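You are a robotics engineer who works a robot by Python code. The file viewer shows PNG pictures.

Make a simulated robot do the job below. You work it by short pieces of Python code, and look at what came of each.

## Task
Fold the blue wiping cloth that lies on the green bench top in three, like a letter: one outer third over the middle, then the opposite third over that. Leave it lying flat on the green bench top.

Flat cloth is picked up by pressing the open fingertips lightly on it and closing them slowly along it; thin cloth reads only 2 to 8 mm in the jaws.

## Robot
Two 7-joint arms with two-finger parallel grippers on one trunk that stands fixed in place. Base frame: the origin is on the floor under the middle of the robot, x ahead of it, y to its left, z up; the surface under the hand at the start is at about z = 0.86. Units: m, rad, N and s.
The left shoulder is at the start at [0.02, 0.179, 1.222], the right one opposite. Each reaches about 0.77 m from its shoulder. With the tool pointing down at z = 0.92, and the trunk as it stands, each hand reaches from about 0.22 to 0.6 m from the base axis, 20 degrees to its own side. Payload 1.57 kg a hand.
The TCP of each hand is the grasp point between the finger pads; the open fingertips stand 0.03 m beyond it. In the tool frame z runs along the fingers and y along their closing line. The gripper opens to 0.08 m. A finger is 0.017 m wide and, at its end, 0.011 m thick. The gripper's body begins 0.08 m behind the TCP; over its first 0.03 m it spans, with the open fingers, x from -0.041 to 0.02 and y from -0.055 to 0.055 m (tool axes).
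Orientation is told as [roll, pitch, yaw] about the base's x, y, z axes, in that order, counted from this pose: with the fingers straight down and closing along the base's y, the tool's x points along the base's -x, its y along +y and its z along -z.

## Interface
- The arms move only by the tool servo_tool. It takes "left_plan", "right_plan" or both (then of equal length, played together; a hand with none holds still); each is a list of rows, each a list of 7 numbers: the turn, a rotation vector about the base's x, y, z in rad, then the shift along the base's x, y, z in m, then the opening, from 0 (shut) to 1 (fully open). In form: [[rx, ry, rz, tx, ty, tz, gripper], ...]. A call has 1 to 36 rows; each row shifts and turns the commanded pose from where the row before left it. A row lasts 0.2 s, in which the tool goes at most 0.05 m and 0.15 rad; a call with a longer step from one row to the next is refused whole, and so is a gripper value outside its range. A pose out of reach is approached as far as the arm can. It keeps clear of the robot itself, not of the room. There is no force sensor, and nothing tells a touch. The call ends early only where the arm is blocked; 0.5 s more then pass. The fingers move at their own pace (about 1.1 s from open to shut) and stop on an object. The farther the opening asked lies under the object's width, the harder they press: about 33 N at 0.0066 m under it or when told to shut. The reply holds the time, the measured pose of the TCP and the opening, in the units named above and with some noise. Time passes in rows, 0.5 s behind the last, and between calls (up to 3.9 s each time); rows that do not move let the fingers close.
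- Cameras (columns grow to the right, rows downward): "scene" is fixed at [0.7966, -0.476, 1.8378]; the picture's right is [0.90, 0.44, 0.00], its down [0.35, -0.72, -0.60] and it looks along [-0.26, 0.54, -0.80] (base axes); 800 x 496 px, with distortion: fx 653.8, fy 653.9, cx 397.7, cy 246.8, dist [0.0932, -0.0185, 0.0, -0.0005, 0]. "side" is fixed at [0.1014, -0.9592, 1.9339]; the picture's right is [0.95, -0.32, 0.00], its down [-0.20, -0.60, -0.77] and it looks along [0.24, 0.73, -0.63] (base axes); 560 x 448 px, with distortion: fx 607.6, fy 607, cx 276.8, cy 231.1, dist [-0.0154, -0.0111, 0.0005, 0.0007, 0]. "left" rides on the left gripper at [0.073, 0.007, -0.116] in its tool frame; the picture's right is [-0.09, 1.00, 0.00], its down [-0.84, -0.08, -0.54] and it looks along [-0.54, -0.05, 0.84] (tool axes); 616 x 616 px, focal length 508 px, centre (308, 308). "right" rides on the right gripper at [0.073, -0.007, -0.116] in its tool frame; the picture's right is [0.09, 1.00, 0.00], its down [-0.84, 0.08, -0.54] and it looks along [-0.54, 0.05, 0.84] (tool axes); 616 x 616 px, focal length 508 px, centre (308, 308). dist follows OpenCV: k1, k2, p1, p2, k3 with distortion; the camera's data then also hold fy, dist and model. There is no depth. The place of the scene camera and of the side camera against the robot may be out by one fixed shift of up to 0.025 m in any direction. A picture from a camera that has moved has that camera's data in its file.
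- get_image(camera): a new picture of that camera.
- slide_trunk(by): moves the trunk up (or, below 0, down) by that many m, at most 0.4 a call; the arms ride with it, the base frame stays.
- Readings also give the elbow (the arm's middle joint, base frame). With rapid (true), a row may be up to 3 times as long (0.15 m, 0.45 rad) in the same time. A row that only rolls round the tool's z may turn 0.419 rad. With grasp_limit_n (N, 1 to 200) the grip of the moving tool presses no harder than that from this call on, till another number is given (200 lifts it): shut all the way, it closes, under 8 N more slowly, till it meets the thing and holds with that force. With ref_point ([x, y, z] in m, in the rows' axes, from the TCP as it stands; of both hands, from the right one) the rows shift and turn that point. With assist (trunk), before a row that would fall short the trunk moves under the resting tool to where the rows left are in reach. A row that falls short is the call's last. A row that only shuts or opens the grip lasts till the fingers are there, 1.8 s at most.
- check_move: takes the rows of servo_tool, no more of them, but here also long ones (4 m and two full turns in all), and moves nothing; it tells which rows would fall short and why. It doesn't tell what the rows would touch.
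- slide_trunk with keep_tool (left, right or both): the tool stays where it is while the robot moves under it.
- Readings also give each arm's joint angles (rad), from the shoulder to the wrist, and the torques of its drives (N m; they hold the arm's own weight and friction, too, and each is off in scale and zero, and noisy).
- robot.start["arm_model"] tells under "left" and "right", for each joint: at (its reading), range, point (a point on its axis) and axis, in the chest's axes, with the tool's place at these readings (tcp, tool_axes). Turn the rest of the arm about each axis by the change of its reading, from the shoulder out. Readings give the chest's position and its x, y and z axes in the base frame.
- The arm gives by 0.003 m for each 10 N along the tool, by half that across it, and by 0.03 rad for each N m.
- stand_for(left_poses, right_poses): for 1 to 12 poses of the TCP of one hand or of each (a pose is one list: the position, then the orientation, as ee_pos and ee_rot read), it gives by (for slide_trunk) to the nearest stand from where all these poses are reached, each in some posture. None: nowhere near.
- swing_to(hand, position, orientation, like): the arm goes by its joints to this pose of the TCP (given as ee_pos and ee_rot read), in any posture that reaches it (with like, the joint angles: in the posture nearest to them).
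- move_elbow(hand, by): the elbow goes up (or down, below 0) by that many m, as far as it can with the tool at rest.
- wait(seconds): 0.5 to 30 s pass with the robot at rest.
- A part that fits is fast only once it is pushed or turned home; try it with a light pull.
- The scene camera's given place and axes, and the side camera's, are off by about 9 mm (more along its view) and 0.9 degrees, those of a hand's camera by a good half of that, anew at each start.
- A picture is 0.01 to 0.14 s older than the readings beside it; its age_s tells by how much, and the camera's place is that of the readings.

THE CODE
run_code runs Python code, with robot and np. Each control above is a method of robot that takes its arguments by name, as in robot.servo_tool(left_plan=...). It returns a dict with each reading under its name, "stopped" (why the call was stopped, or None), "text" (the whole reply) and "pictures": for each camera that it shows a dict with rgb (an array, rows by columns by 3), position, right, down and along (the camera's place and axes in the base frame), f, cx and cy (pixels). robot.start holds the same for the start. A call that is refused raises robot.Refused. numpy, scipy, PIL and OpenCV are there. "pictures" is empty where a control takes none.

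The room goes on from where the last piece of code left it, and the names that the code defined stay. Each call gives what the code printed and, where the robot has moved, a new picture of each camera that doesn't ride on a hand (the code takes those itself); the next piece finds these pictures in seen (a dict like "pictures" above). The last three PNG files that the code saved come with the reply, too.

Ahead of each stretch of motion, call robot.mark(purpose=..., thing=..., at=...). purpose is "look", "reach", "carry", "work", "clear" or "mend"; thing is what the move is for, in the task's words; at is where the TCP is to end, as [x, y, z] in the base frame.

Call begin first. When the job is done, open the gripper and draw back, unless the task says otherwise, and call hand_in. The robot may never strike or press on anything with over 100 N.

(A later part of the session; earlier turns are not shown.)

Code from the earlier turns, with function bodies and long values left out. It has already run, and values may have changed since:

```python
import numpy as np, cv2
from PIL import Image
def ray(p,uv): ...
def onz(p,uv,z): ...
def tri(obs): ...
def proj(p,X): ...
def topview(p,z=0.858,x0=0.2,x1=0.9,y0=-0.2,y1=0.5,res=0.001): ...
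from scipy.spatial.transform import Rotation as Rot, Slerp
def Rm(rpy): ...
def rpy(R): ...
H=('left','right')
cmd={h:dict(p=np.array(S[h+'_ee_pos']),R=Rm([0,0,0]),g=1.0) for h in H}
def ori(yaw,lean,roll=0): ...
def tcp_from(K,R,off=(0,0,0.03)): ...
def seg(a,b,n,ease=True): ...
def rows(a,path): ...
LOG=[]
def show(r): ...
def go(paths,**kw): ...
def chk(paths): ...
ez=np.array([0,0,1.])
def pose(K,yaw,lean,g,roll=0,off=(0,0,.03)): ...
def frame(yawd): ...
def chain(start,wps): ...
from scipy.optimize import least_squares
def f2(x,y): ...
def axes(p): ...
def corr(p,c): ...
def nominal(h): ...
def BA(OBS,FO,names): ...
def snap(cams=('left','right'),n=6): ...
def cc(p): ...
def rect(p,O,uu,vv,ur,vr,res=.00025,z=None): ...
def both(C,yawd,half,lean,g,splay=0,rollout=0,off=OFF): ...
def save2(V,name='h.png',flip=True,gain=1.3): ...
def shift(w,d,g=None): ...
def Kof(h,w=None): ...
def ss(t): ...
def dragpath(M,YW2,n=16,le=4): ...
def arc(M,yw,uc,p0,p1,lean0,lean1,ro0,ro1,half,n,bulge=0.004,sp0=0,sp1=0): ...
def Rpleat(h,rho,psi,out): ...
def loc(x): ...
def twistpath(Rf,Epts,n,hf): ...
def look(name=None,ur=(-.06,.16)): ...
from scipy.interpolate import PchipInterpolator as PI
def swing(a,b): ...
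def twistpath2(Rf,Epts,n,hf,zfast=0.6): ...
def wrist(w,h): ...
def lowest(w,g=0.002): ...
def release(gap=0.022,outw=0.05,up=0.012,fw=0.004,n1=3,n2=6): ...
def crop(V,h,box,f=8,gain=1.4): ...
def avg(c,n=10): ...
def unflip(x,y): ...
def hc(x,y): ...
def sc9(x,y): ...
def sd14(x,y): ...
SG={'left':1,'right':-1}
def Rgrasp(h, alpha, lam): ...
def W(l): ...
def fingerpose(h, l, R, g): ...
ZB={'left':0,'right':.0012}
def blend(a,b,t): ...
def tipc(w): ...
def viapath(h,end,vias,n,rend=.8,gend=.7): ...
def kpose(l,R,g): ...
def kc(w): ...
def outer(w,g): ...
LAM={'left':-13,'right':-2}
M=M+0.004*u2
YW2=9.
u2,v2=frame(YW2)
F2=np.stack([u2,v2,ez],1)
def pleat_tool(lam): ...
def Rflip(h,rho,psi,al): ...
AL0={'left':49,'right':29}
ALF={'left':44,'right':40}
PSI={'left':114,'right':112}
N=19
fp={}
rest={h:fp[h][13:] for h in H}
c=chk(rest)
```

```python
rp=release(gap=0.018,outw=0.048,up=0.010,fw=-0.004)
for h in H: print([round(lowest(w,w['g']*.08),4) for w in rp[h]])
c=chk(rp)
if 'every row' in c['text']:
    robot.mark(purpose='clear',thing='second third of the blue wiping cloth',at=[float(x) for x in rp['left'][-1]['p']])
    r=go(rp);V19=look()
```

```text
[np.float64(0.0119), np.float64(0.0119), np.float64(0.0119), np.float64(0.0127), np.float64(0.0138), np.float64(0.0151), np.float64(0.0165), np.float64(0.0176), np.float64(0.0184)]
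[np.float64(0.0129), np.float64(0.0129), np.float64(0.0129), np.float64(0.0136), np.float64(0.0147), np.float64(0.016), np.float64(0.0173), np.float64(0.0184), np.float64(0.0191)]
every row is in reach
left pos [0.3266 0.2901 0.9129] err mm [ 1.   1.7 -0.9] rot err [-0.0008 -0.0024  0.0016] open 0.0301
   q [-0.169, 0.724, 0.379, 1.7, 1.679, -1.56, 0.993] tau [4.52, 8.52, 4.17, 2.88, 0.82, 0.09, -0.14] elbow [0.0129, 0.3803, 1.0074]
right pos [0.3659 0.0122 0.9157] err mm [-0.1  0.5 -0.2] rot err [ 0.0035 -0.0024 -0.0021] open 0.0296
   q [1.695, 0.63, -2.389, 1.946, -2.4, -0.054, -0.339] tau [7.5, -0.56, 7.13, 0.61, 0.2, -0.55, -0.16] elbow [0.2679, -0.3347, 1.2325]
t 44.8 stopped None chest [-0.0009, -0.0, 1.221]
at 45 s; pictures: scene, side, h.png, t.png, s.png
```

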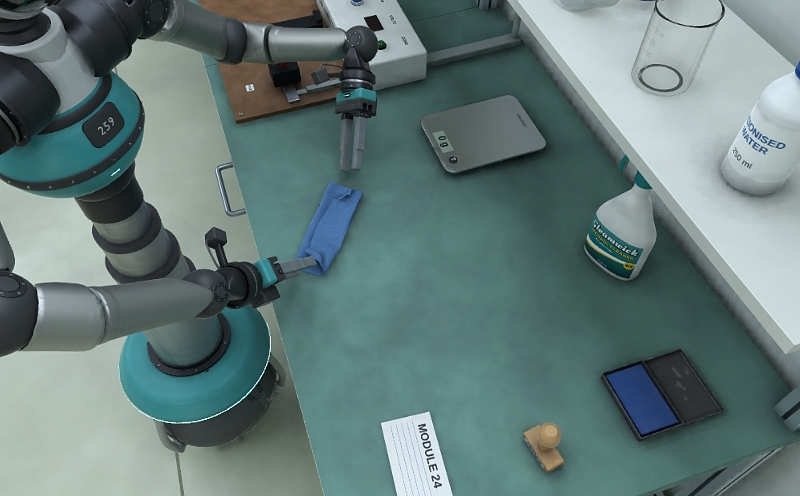

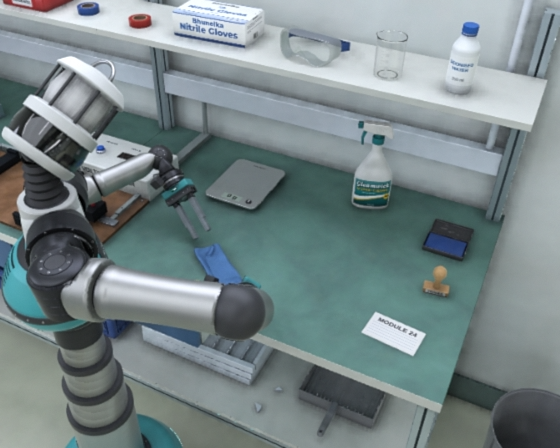

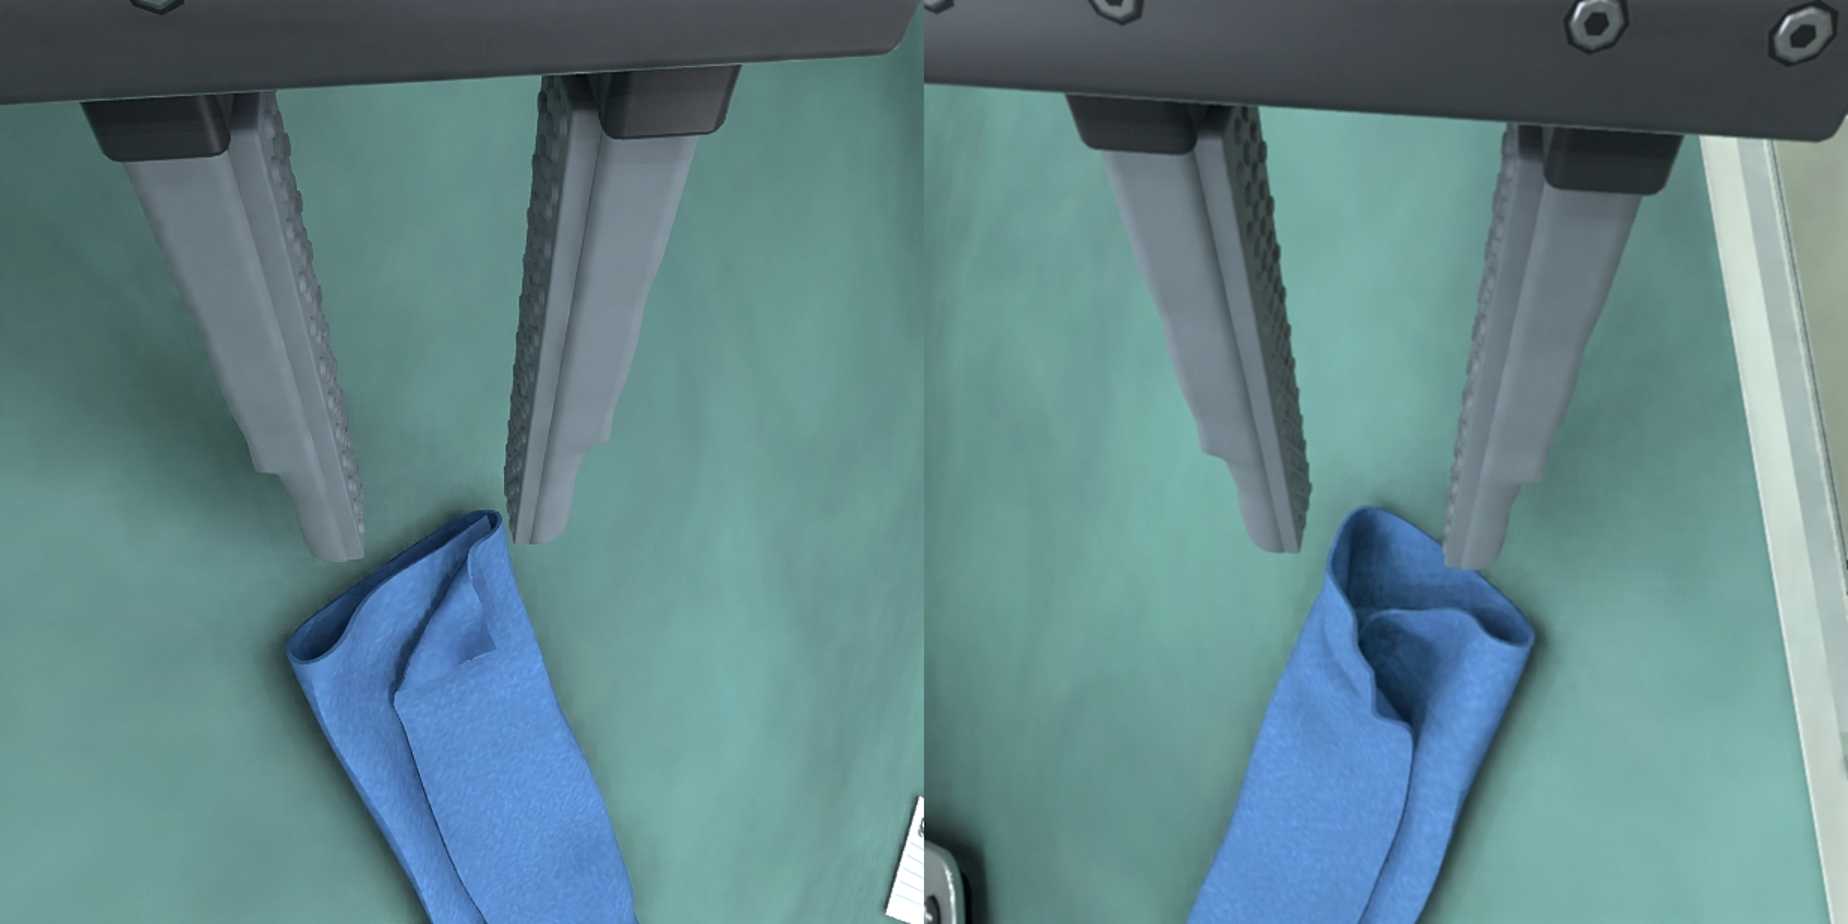

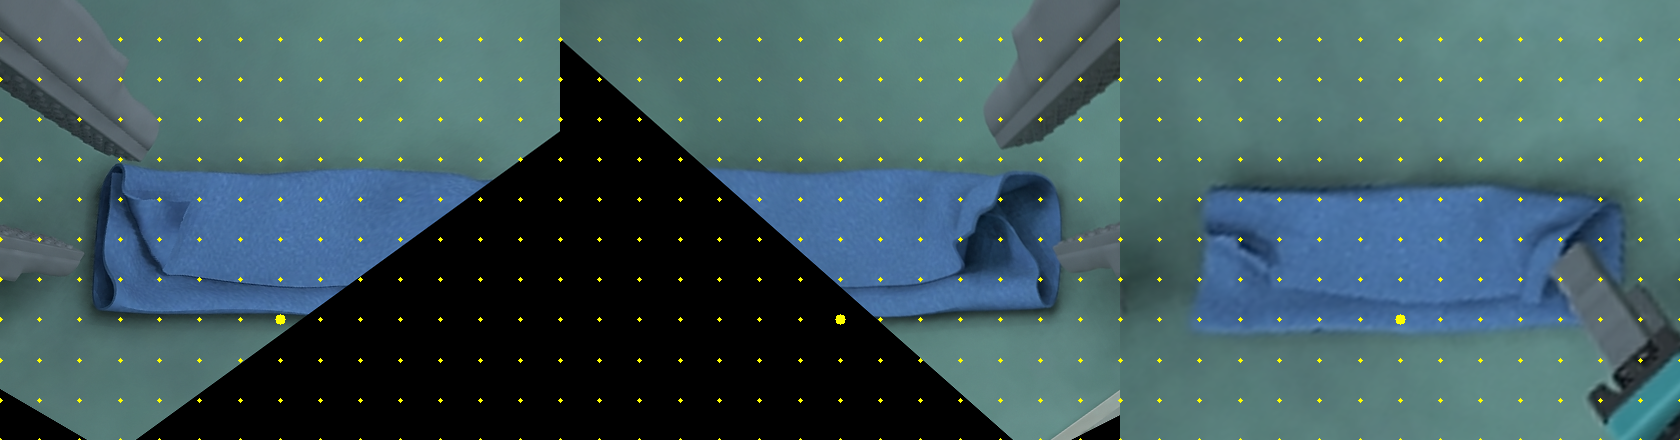

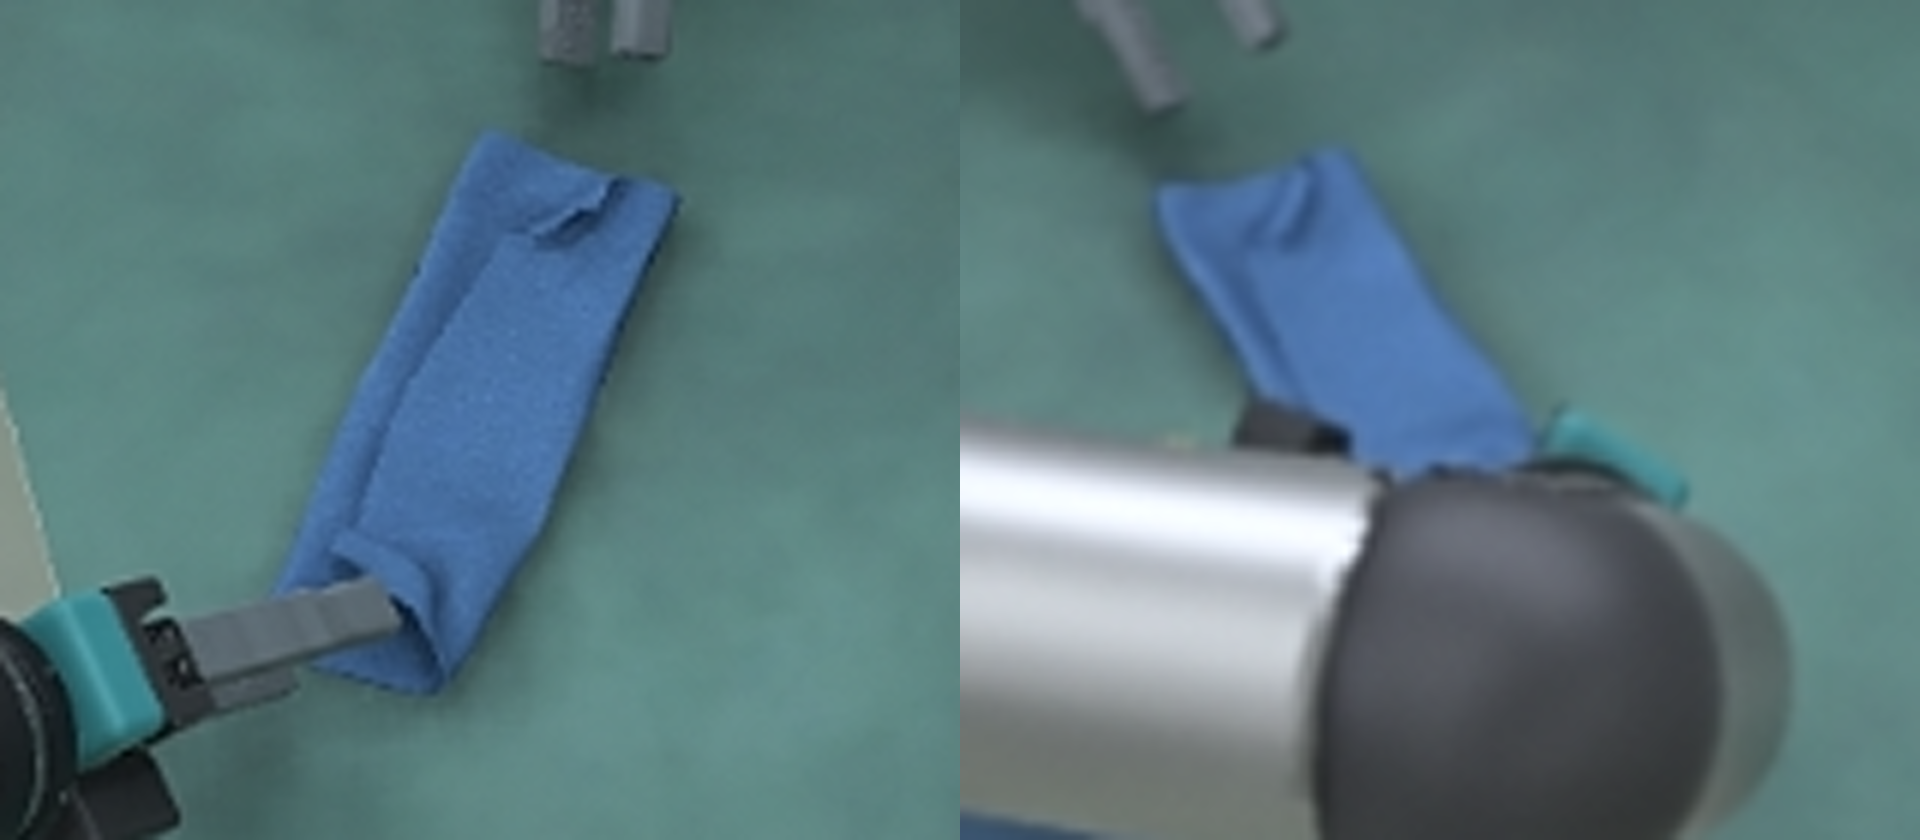

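```python
Vx=snap(('left','right','scene','side'),n=8)
Image.fromarray(np.hstack([crop(Vx,'left',(180,325,400,545),4),crop(Vx,'right',(205,325,425,545),4)])).save('h.png')
a=cv2.resize(avg('scene')[175:285,275:385],None,fx=9,fy=9,interpolation=cv2.INTER_LANCZOS4)
b=cv2.resize(avg('side')[235:305,185:255],(990,990),interpolation=cv2.INTER_LANCZOS4)
Image.fromarray(np.clip(np.hstack([a,b])*1.25,0,255).astype(np.uint8)).save('s.png')
```

```text
at 45 s; pictures: h.png, s.png
```

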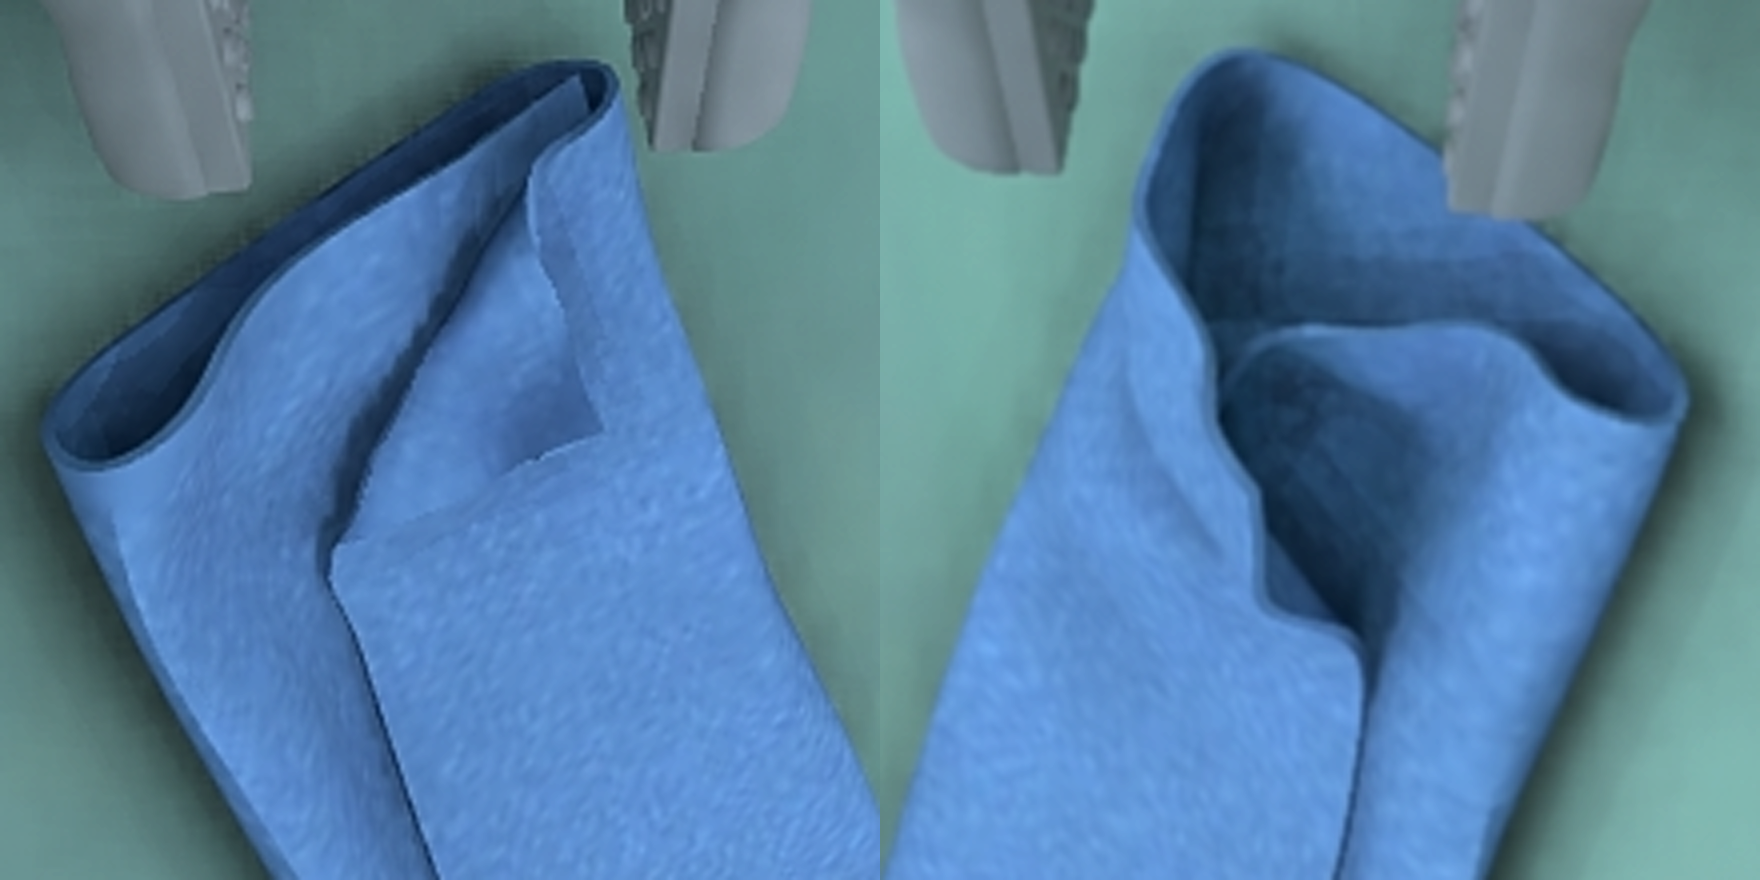

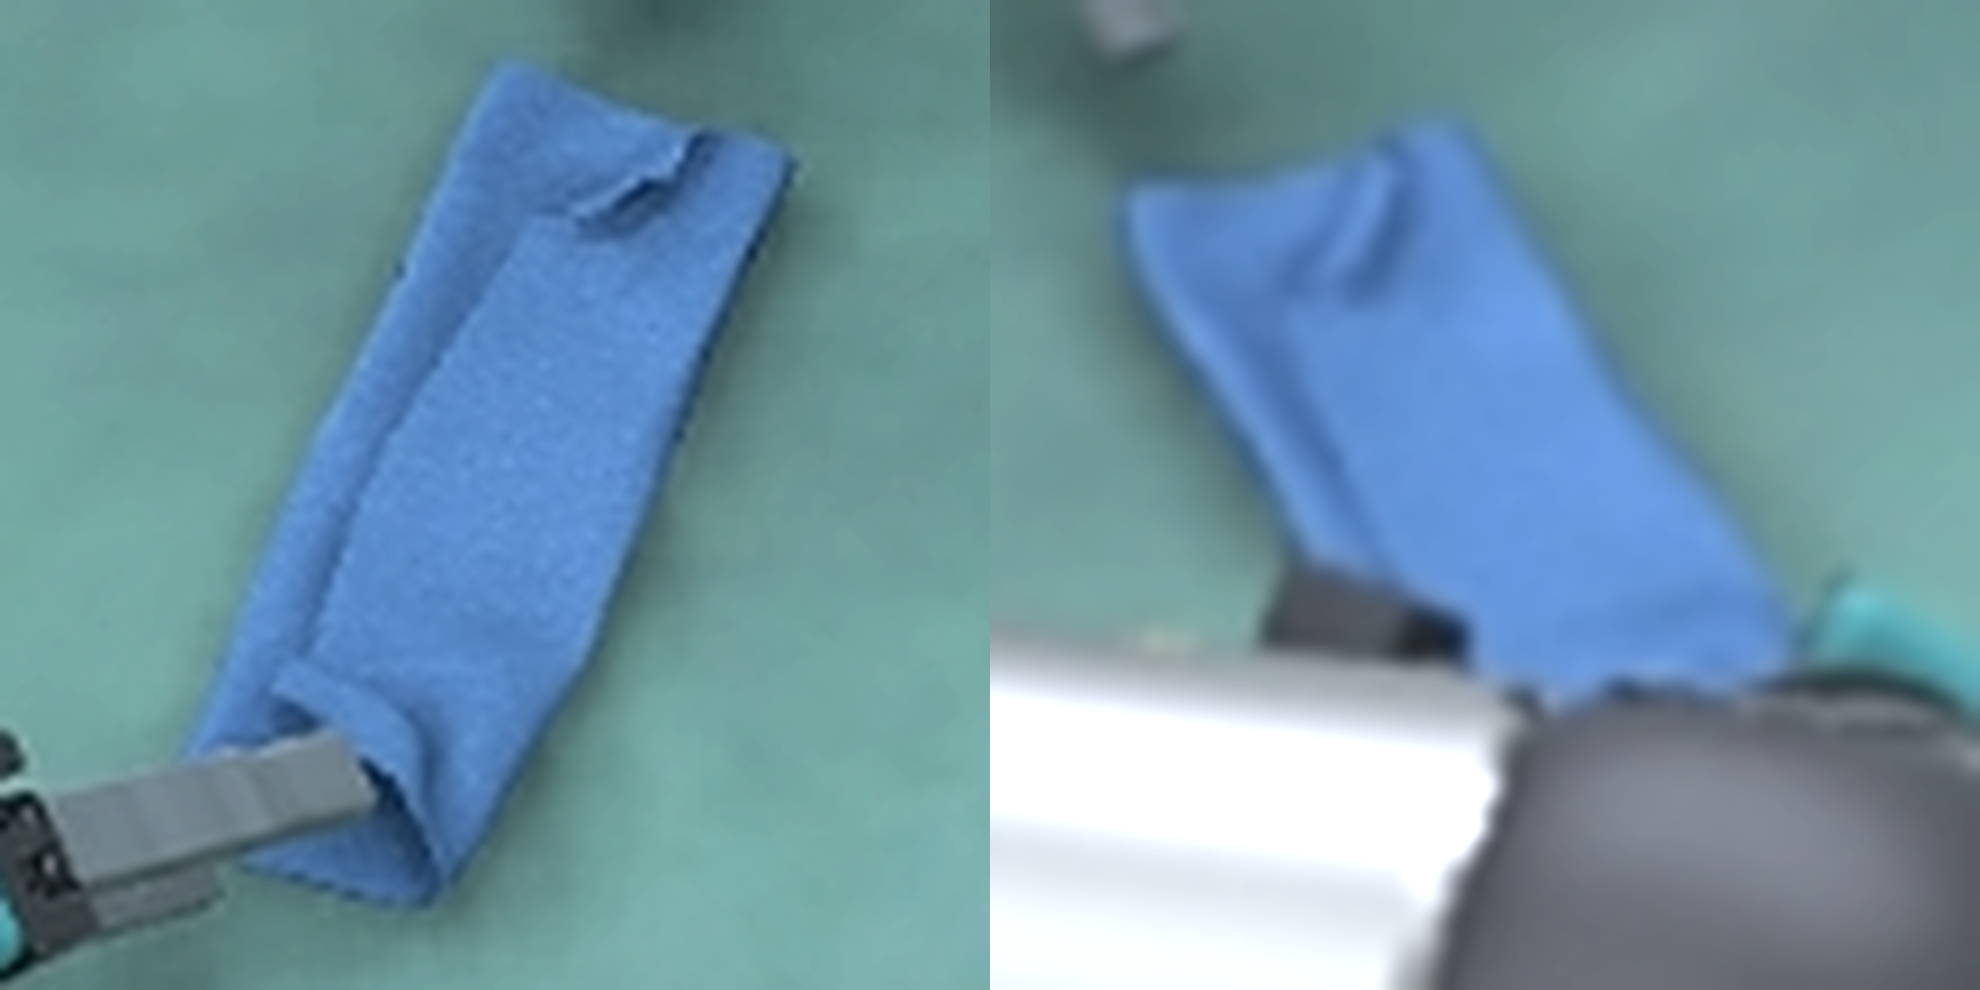

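```python
def sc9b(x,y): return (275+(x+.5)/9-.5,175+(y+.5)/9-.5)
def cl(x,y): return unflip(180+(x+.5)/4-.5,325+(y+.5)/4-.5)
def cr(x,y): return unflip(205+(x-880+.5)/4-.5,325+(y+.5)/4-.5)
for n,o in dict(Ltip=[('left',cl(605,432)),('scene',sc9b(640,178))],Lcrease=[('left',cl(335,548)),('scene',sc9b(535,217))],Rtip=[('right',cr(1262,605)),('scene',sc9b(272,685))],Rbase=[('right',cr(1362,660)),('scene',sc9b(300,662))]).items():
    x,e=tri([(cc(Vx[c]),uv) for c,uv in o]);print(n,loc(x),np.round(e,4))
def Rnear(h,alpha,lam):
    a,l=np.radians([alpha,lam]);d0=np.array([np.cos(a),SG[h]*np.sin(a),0])
    z=np.sin(l)*d0-np.cos(l)*ez;x=-np.cos(l)*d0-np.sin(l)*ez
    return F2@np.stack([x,np.cross(z,x),z],1)
def fingermid(h,l,R,g):
    sy=-np.sign((F2.T@R[:,1])[1]*SG[h]);return dict(p=W(l)-R@np.array([0,sy*g*.04,.03]),R=R,g=g)
Rs={h:Rnear(h,30,-6) for h in H}
st={'left':(.053,.040),'right':(.050,-.046)};en={'left':(.020,.104),'right':(.024,-.118)}
s1={h:fingermid(h,(*st[h],.0092+ZB[h]),Rs[h],1) for h in H}
s2={h:fingermid(h,(*en[h],.0075+ZB[h]),Rs[h],1) for h in H}
pa={}
for h in H:
    a,e=tipc(cmd[h]),tipc(s1[h]);print(a,e)
    pa[h]=viapath(h,s1[h],[(.3,(a[0],a[1]-SG[h]*.006,.060)),(.65,(e[0],e[1]+SG[h]*.003,.045)),(.9,(e[0],e[1],e[2]+.006))],11,rend=.75)
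    print([round(float(lowest(w,w['g']*.08)),3) for w in pa[h]],[round(float(loc(w['p']+w['R']@np.array([.095,0,-.12]))[1]),3) for w in pa[h]])
    print(np.round([np.linalg.norm(x[:3]) for x in rows(cmd[h],pa[h])],3))
ex=chain(s1,[(s2,8)])
c=chk({h:pa[h]+ex[h] for h in H})
```

```text
Ltip [0.0448 0.0641 0.0216] [0.0016 0.0016]
Lcrease [0.0213 0.0614 0.0039] [0.0022 0.0022]
Rtip [ 0.0193 -0.0843  0.0301] [0.0027 0.0027]
Rbase [ 0.0177 -0.0711  0.0142] [0.0005 0.0005]
[0.0349 0.1141 0.0352] [0.033  0.0746 0.0092]
[0.029, 0.038, 0.043, 0.044, 0.044, 0.042, 0.04, 0.035, 0.024, 0.014, 0.008] [0.174, 0.16, 0.144, 0.124, 0.099, 0.073, 0.053, 0.039, 0.036, 0.035, 0.035]
[0.095 0.115 0.128 0.135 0.136 0.13  0.119 0.101 0.022 0.    0.   ]
[ 0.0347 -0.1197  0.0359] [ 0.03   -0.0806  0.0104]
[0.03, 0.038, 0.043, 0.044, 0.044, 0.042, 0.04, 0.036, 0.024, 0.015, 0.01] [-0.163, -0.152, -0.139, -0.121, -0.099, -0.075, -0.057, -0.045, -0.042, -0.041, -0.041]
[0.092 0.111 0.124 0.131 0.132 0.127 0.115 0.098 0.021 0.    0.   ]
right hand would fall short: row 3, 4, 5, 6, 7, 8, 13, 15, 16, 18 (row 3: joint 3, 5 at its end (1 is at the shoulder); short by 0.008 m and 0.14 rad; another posture of the arm reaches the last pose; with assist the robot looks for a place from which the rows are in reach)
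at 45 s; pictures: scene, side
```

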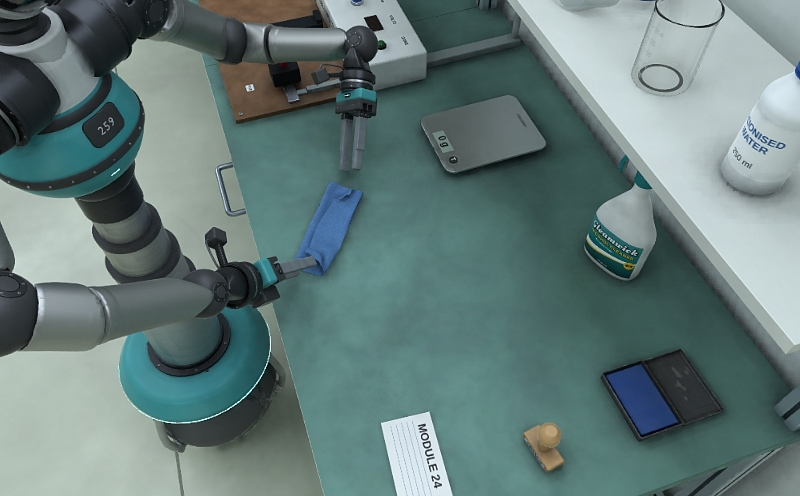

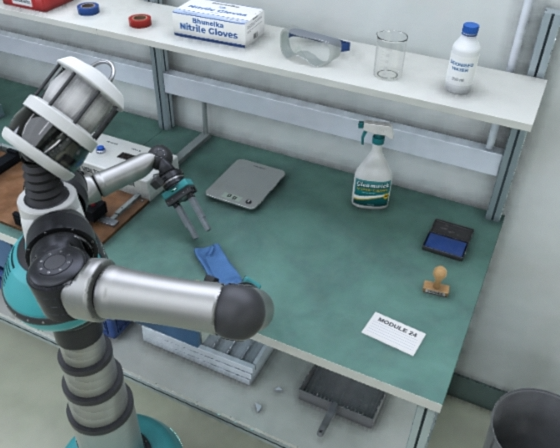

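```python
AM=robot.start['arm_model']
def fk(h,q,chest=np.array([0,0,1.222])):
    m=AM[h];R=np.eye(3);t=np.zeros(3);pts=[]
    for i in range(7):
        ax=R@np.array(m['axis'][i]);pt=R@np.array(m['point'][i])+t;pts.append(pt+chest)
        Q=Rot.from_rotvec(ax/np.linalg.norm(ax)*(q[i]-m['at'][i])).as_matrix();R=Q@R;t=Q@(t-pt)+pt
    return R@np.array(m['tcp'])+t+chest,R@np.array(m['tool_axes']).T,pts
h='right';q0=np.array(LOG[-1]['right_joint angles']);p_,R_,_=fk(h,q0);print(p_,cmd[h]['p'],Rot.from_matrix(R_@cmd[h]['R'].T).magnitude())
def ik(h,w,qs,reg=.02):
    f=lambda q:np.r_[(fk(h,q)[0]-w['p'])*10,Rot.from_matrix(fk(h,q)[1]@w['R'].T).as_rotvec(),reg*(q-qs)]
    return least_squares(f,qs).x
qt=ik(h,s1[h],np.array([1.45,.1,-1.8,1.6,-1.7,1.4,-1.3]));print(qt)
for t in(.25,.5,.75): R=fk(h,q0+(qt-q0)*t)[1];print(t,F2.T@R[:,2],F2.T@R[:,0])
n=12;pa={}
for h in H:
    a,e=tipc(cmd[h]),tipc(s1[h])
    pa[h]=viapath(h,s1[h],[(.3,(a[0],a[1]-SG[h]*.008,.060)),(.68,(e[0],e[1]+SG[h]*.003,.045)),(.91,(e[0],e[1],e[2]+.006))],n,rend=.8)
h='right';E0=cmd[h]['R']@fk(h,q0)[1].T;E1=s1[h]['R']@fk(h,qt)[1].T
for i,w in enumerate(pa[h]):
    s=min((i+1)/n/.8,1);R=blend(E0,E1,s)@fk(h,q0+(qt-q0)*s)[1];tip=w['p']+w['R']@np.array([0,0,.03])
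    w['R']=R;w['p']=tip-R@np.array([0,0,.03])
for h in H:
    print([round(float(lowest(w,w['g']*.08)),3) for w in pa[h]],[round(float(loc(w['p']+w['R']@np.array([.095,0,-.12]))[1]),3) for w in pa[h]])
    print(np.round([np.linalg.norm(x[:3]) for x in rows(cmd[h],pa[h])],3))
c=chk({h:pa[h]+ex[h] for h in H})
```

```text
[0.3661 0.0117 0.9168] [0.366  0.0117 0.9159] 0.004984066168580828
[ 1.4015  0.1312 -1.7392  1.4893 -1.6203  1.3516 -1.409 ]
0.25 [ 0.3601  0.5343 -0.7647] [-0.6567  0.7274  0.1989]
0.5 [ 0.3388  0.335  -0.8792] [-0.6771  0.7357  0.0194]
0.75 [ 0.1805  0.1703 -0.9687] [-0.7531  0.6574 -0.0247]
[0.028, 0.036, 0.042, 0.043, 0.043, 0.043, 0.041, 0.04, 0.035, 0.024, 0.014, 0.008] [0.175, 0.163, 0.149, 0.133, 0.113, 0.091, 0.071, 0.054, 0.042, 0.036, 0.035, 0.035]
[0.08  0.096 0.107 0.114 0.117 0.116 0.111 0.103 0.09  0.046 0.    0.   ]
[0.028, 0.036, 0.04, 0.042, 0.042, 0.041, 0.039, 0.039, 0.035, 0.025, 0.015, 0.01] [-0.152, -0.134, -0.116, -0.099, -0.082, -0.066, -0.053, -0.045, -0.042, -0.042, -0.041, -0.041]
[0.132 0.121 0.112 0.107 0.106 0.11  0.119 0.131 0.146 0.096 0.    0.   ]
every row is in reach
at 45 s; pictures: scene, side
```

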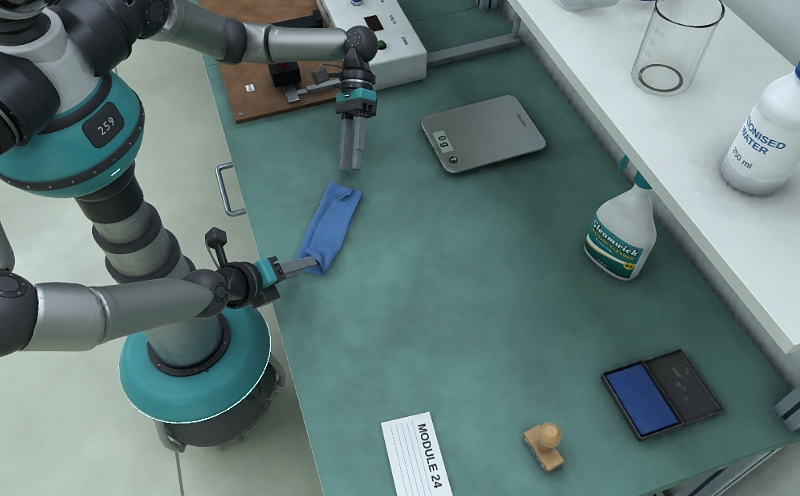

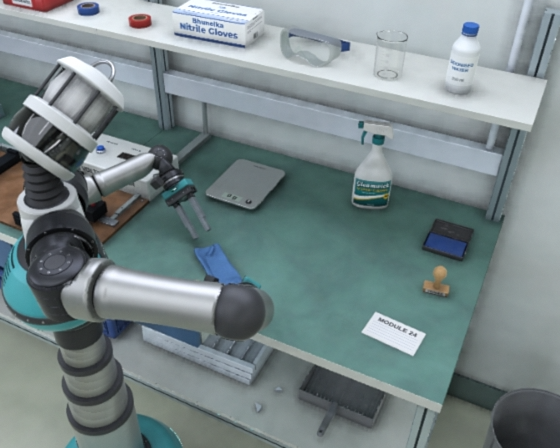

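```python
robot.mark(purpose='mend',thing='raised top corners of the folded blue wiping cloth',at=[float(x) for x in s1['left']['p']])
r=go(pa);V20=look();print([l for l in r['text'].split('\n') if 'reach' in l])
```

```text
left pos [0.3436 0.2297 0.9004] err mm [3.3 1.5 0.4] rot err [0.0012 0.0001 0.0012] open 0.08
   q [0.602, 0.942, -0.73, 1.946, 1.19, -1.744, 1.431] tau [8.58, 5.32, 5.42, 1.95, 0.1, 0.07, -0.16] elbow [0.1436, 0.4028, 1.0836]
right pos [0.3621 0.0714 0.9006] err mm [-0.1  0.1 -0.6] rot err [-0.0025 -0.0009  0.0037] open 0.0799
   q [1.7, 0.014, -2.138, 1.487, -1.248, 1.014, -1.463] tau [8.36, 0.2, 6.84, -0.99, 0.15, 0.05, -0.15] elbow [0.3134, -0.156, 1.245]
t 47.6 stopped None chest [-0.0009, -0.0, 1.2214]
[]
at 48 s; pictures: scene, side, h.png, t.png, s.png
```

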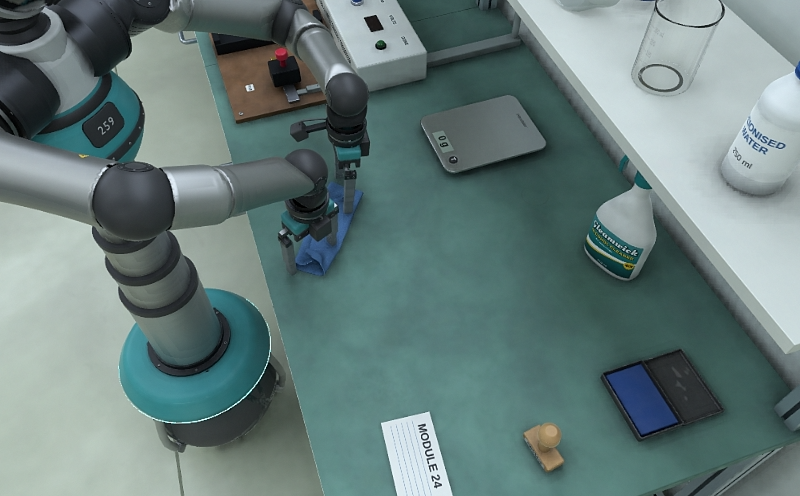

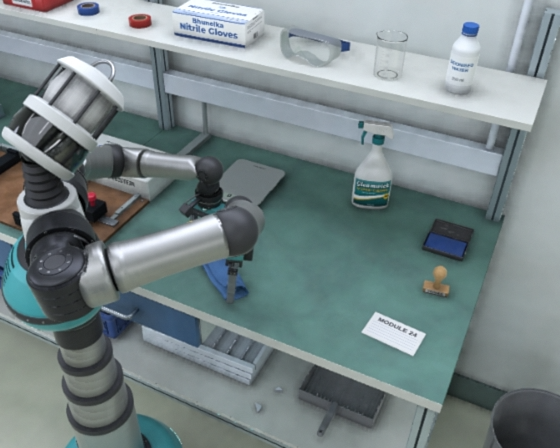

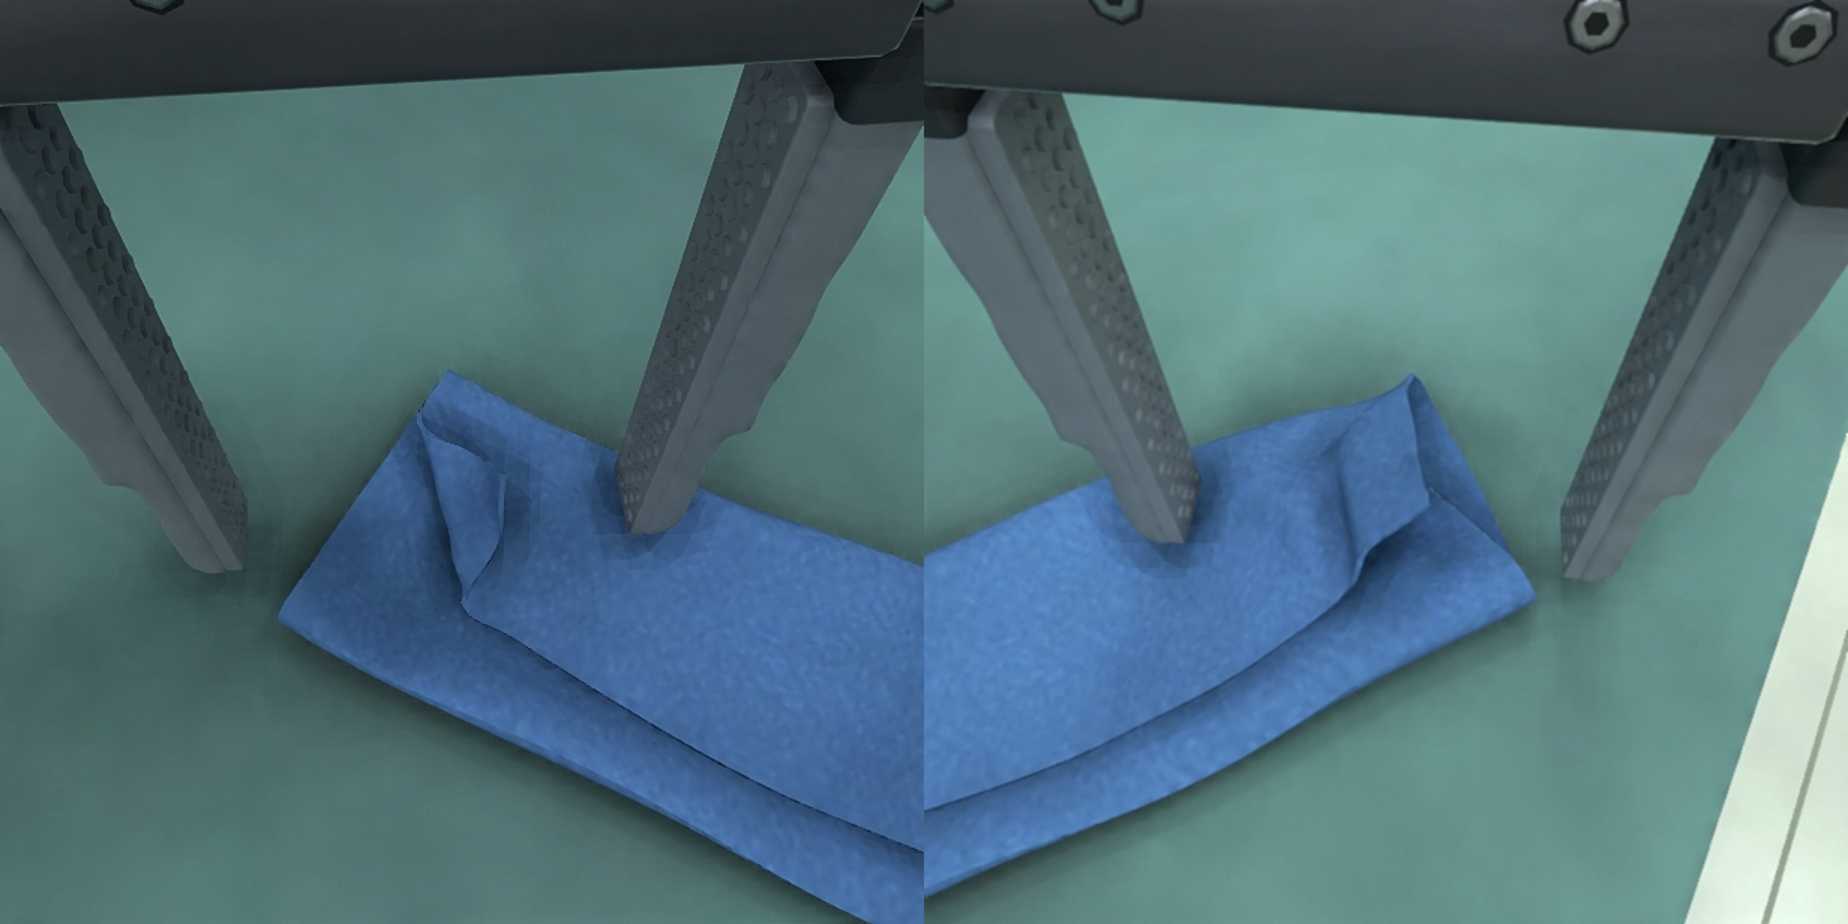

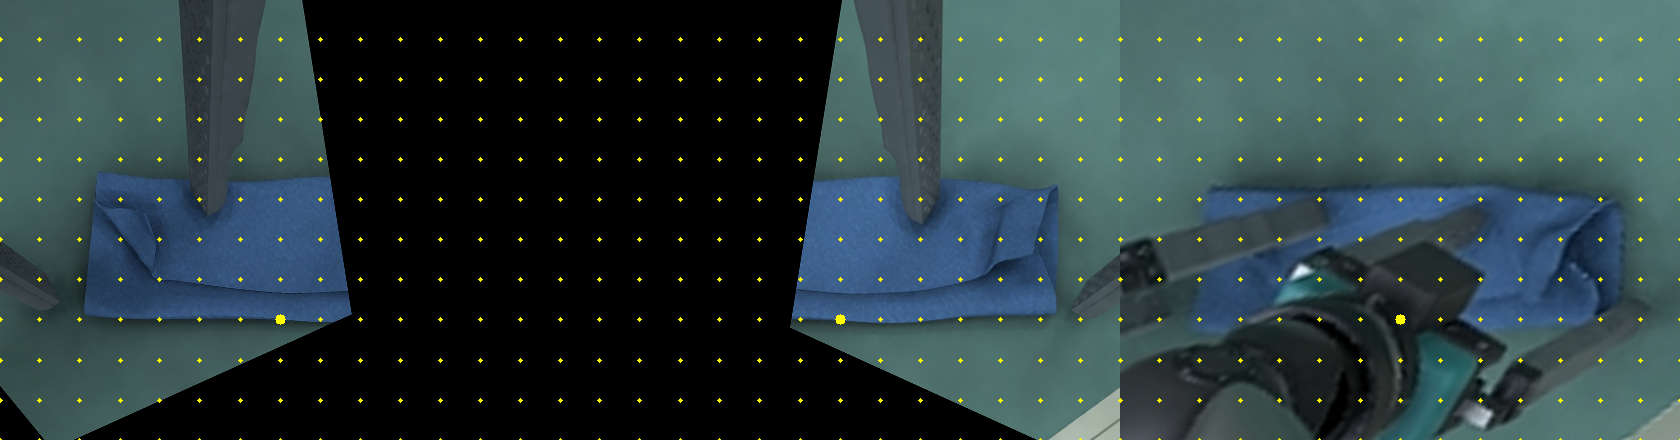

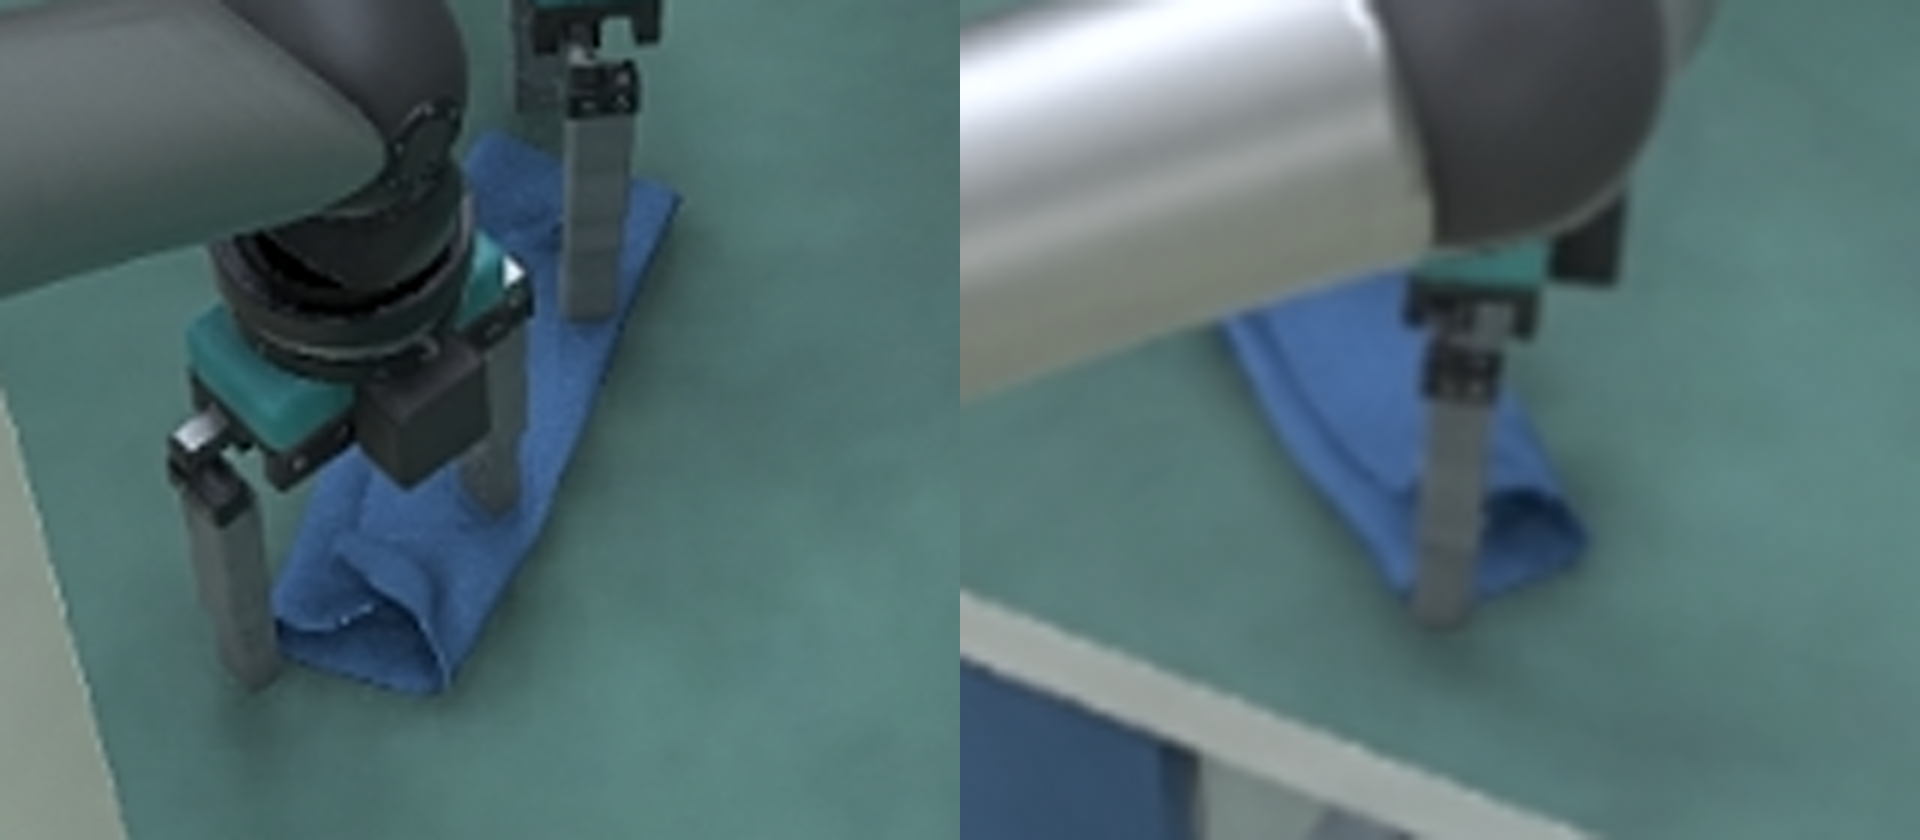

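```python
en={'left':(.031,.084),'right':(.036,-.092)}
a1={h:fingermid(h,(*en[h],.0080+ZB[h]),Rs[h],1) for h in H}
a2={h:fingermid(h,(*en[h],.0012+ZB[h]*.5),Rs[h],1) for h in H}
a3={h:fingermid(h,(en[h][0]-.002,en[h][1]+SG[h]*.004,.010),Rs[h],1) for h in H}
a4={h:fingermid(h,(en[h][0]-.004,en[h][1]+SG[h]*.022,.042),Rs[h],1) for h in H}
pa=chain(cmd,[(a1,7),(a2,3),(a2,2)])
robot.mark(purpose='work',thing='smooth the corners of the folded blue wiping cloth',at=[float(x) for x in a2['left']['p']])
c=chk(pa)
if 'every row' in c['text']:
    r=go(pa);V21=look()
```

```text
every row is in reach
left pos [0.3136 0.2695 0.8916] err mm [ 1.9  1.3 -0.4] rot err [-0.004  -0.0029  0.0008] open 0.0799
   q [0.466, 1.115, -0.672, 2.011, 1.241, -1.621, 1.368] tau [6.47, 6.7, 4.54, 1.65, 0.16, 0.11, -0.13] elbow [0.1044, 0.4341, 1.1003]
right pos [0.3547 0.0235 0.8927] err mm [-0.8 -0.1  0.1] rot err [ 0.0037 -0.0043  0.002 ] open 0.0798
   q [1.733, 0.147, -2.201, 1.646, -1.304, 0.941, -1.447] tau [7.98, 0.69, 5.92, -0.57, 0.12, 0.07, -0.13] elbow [0.3104, -0.1989, 1.2529]
t 50.0 stopped None chest [-0.0006, -0.0003, 1.2224]
at 50 s; pictures: scene, side, h.png, t.png, s.png
```

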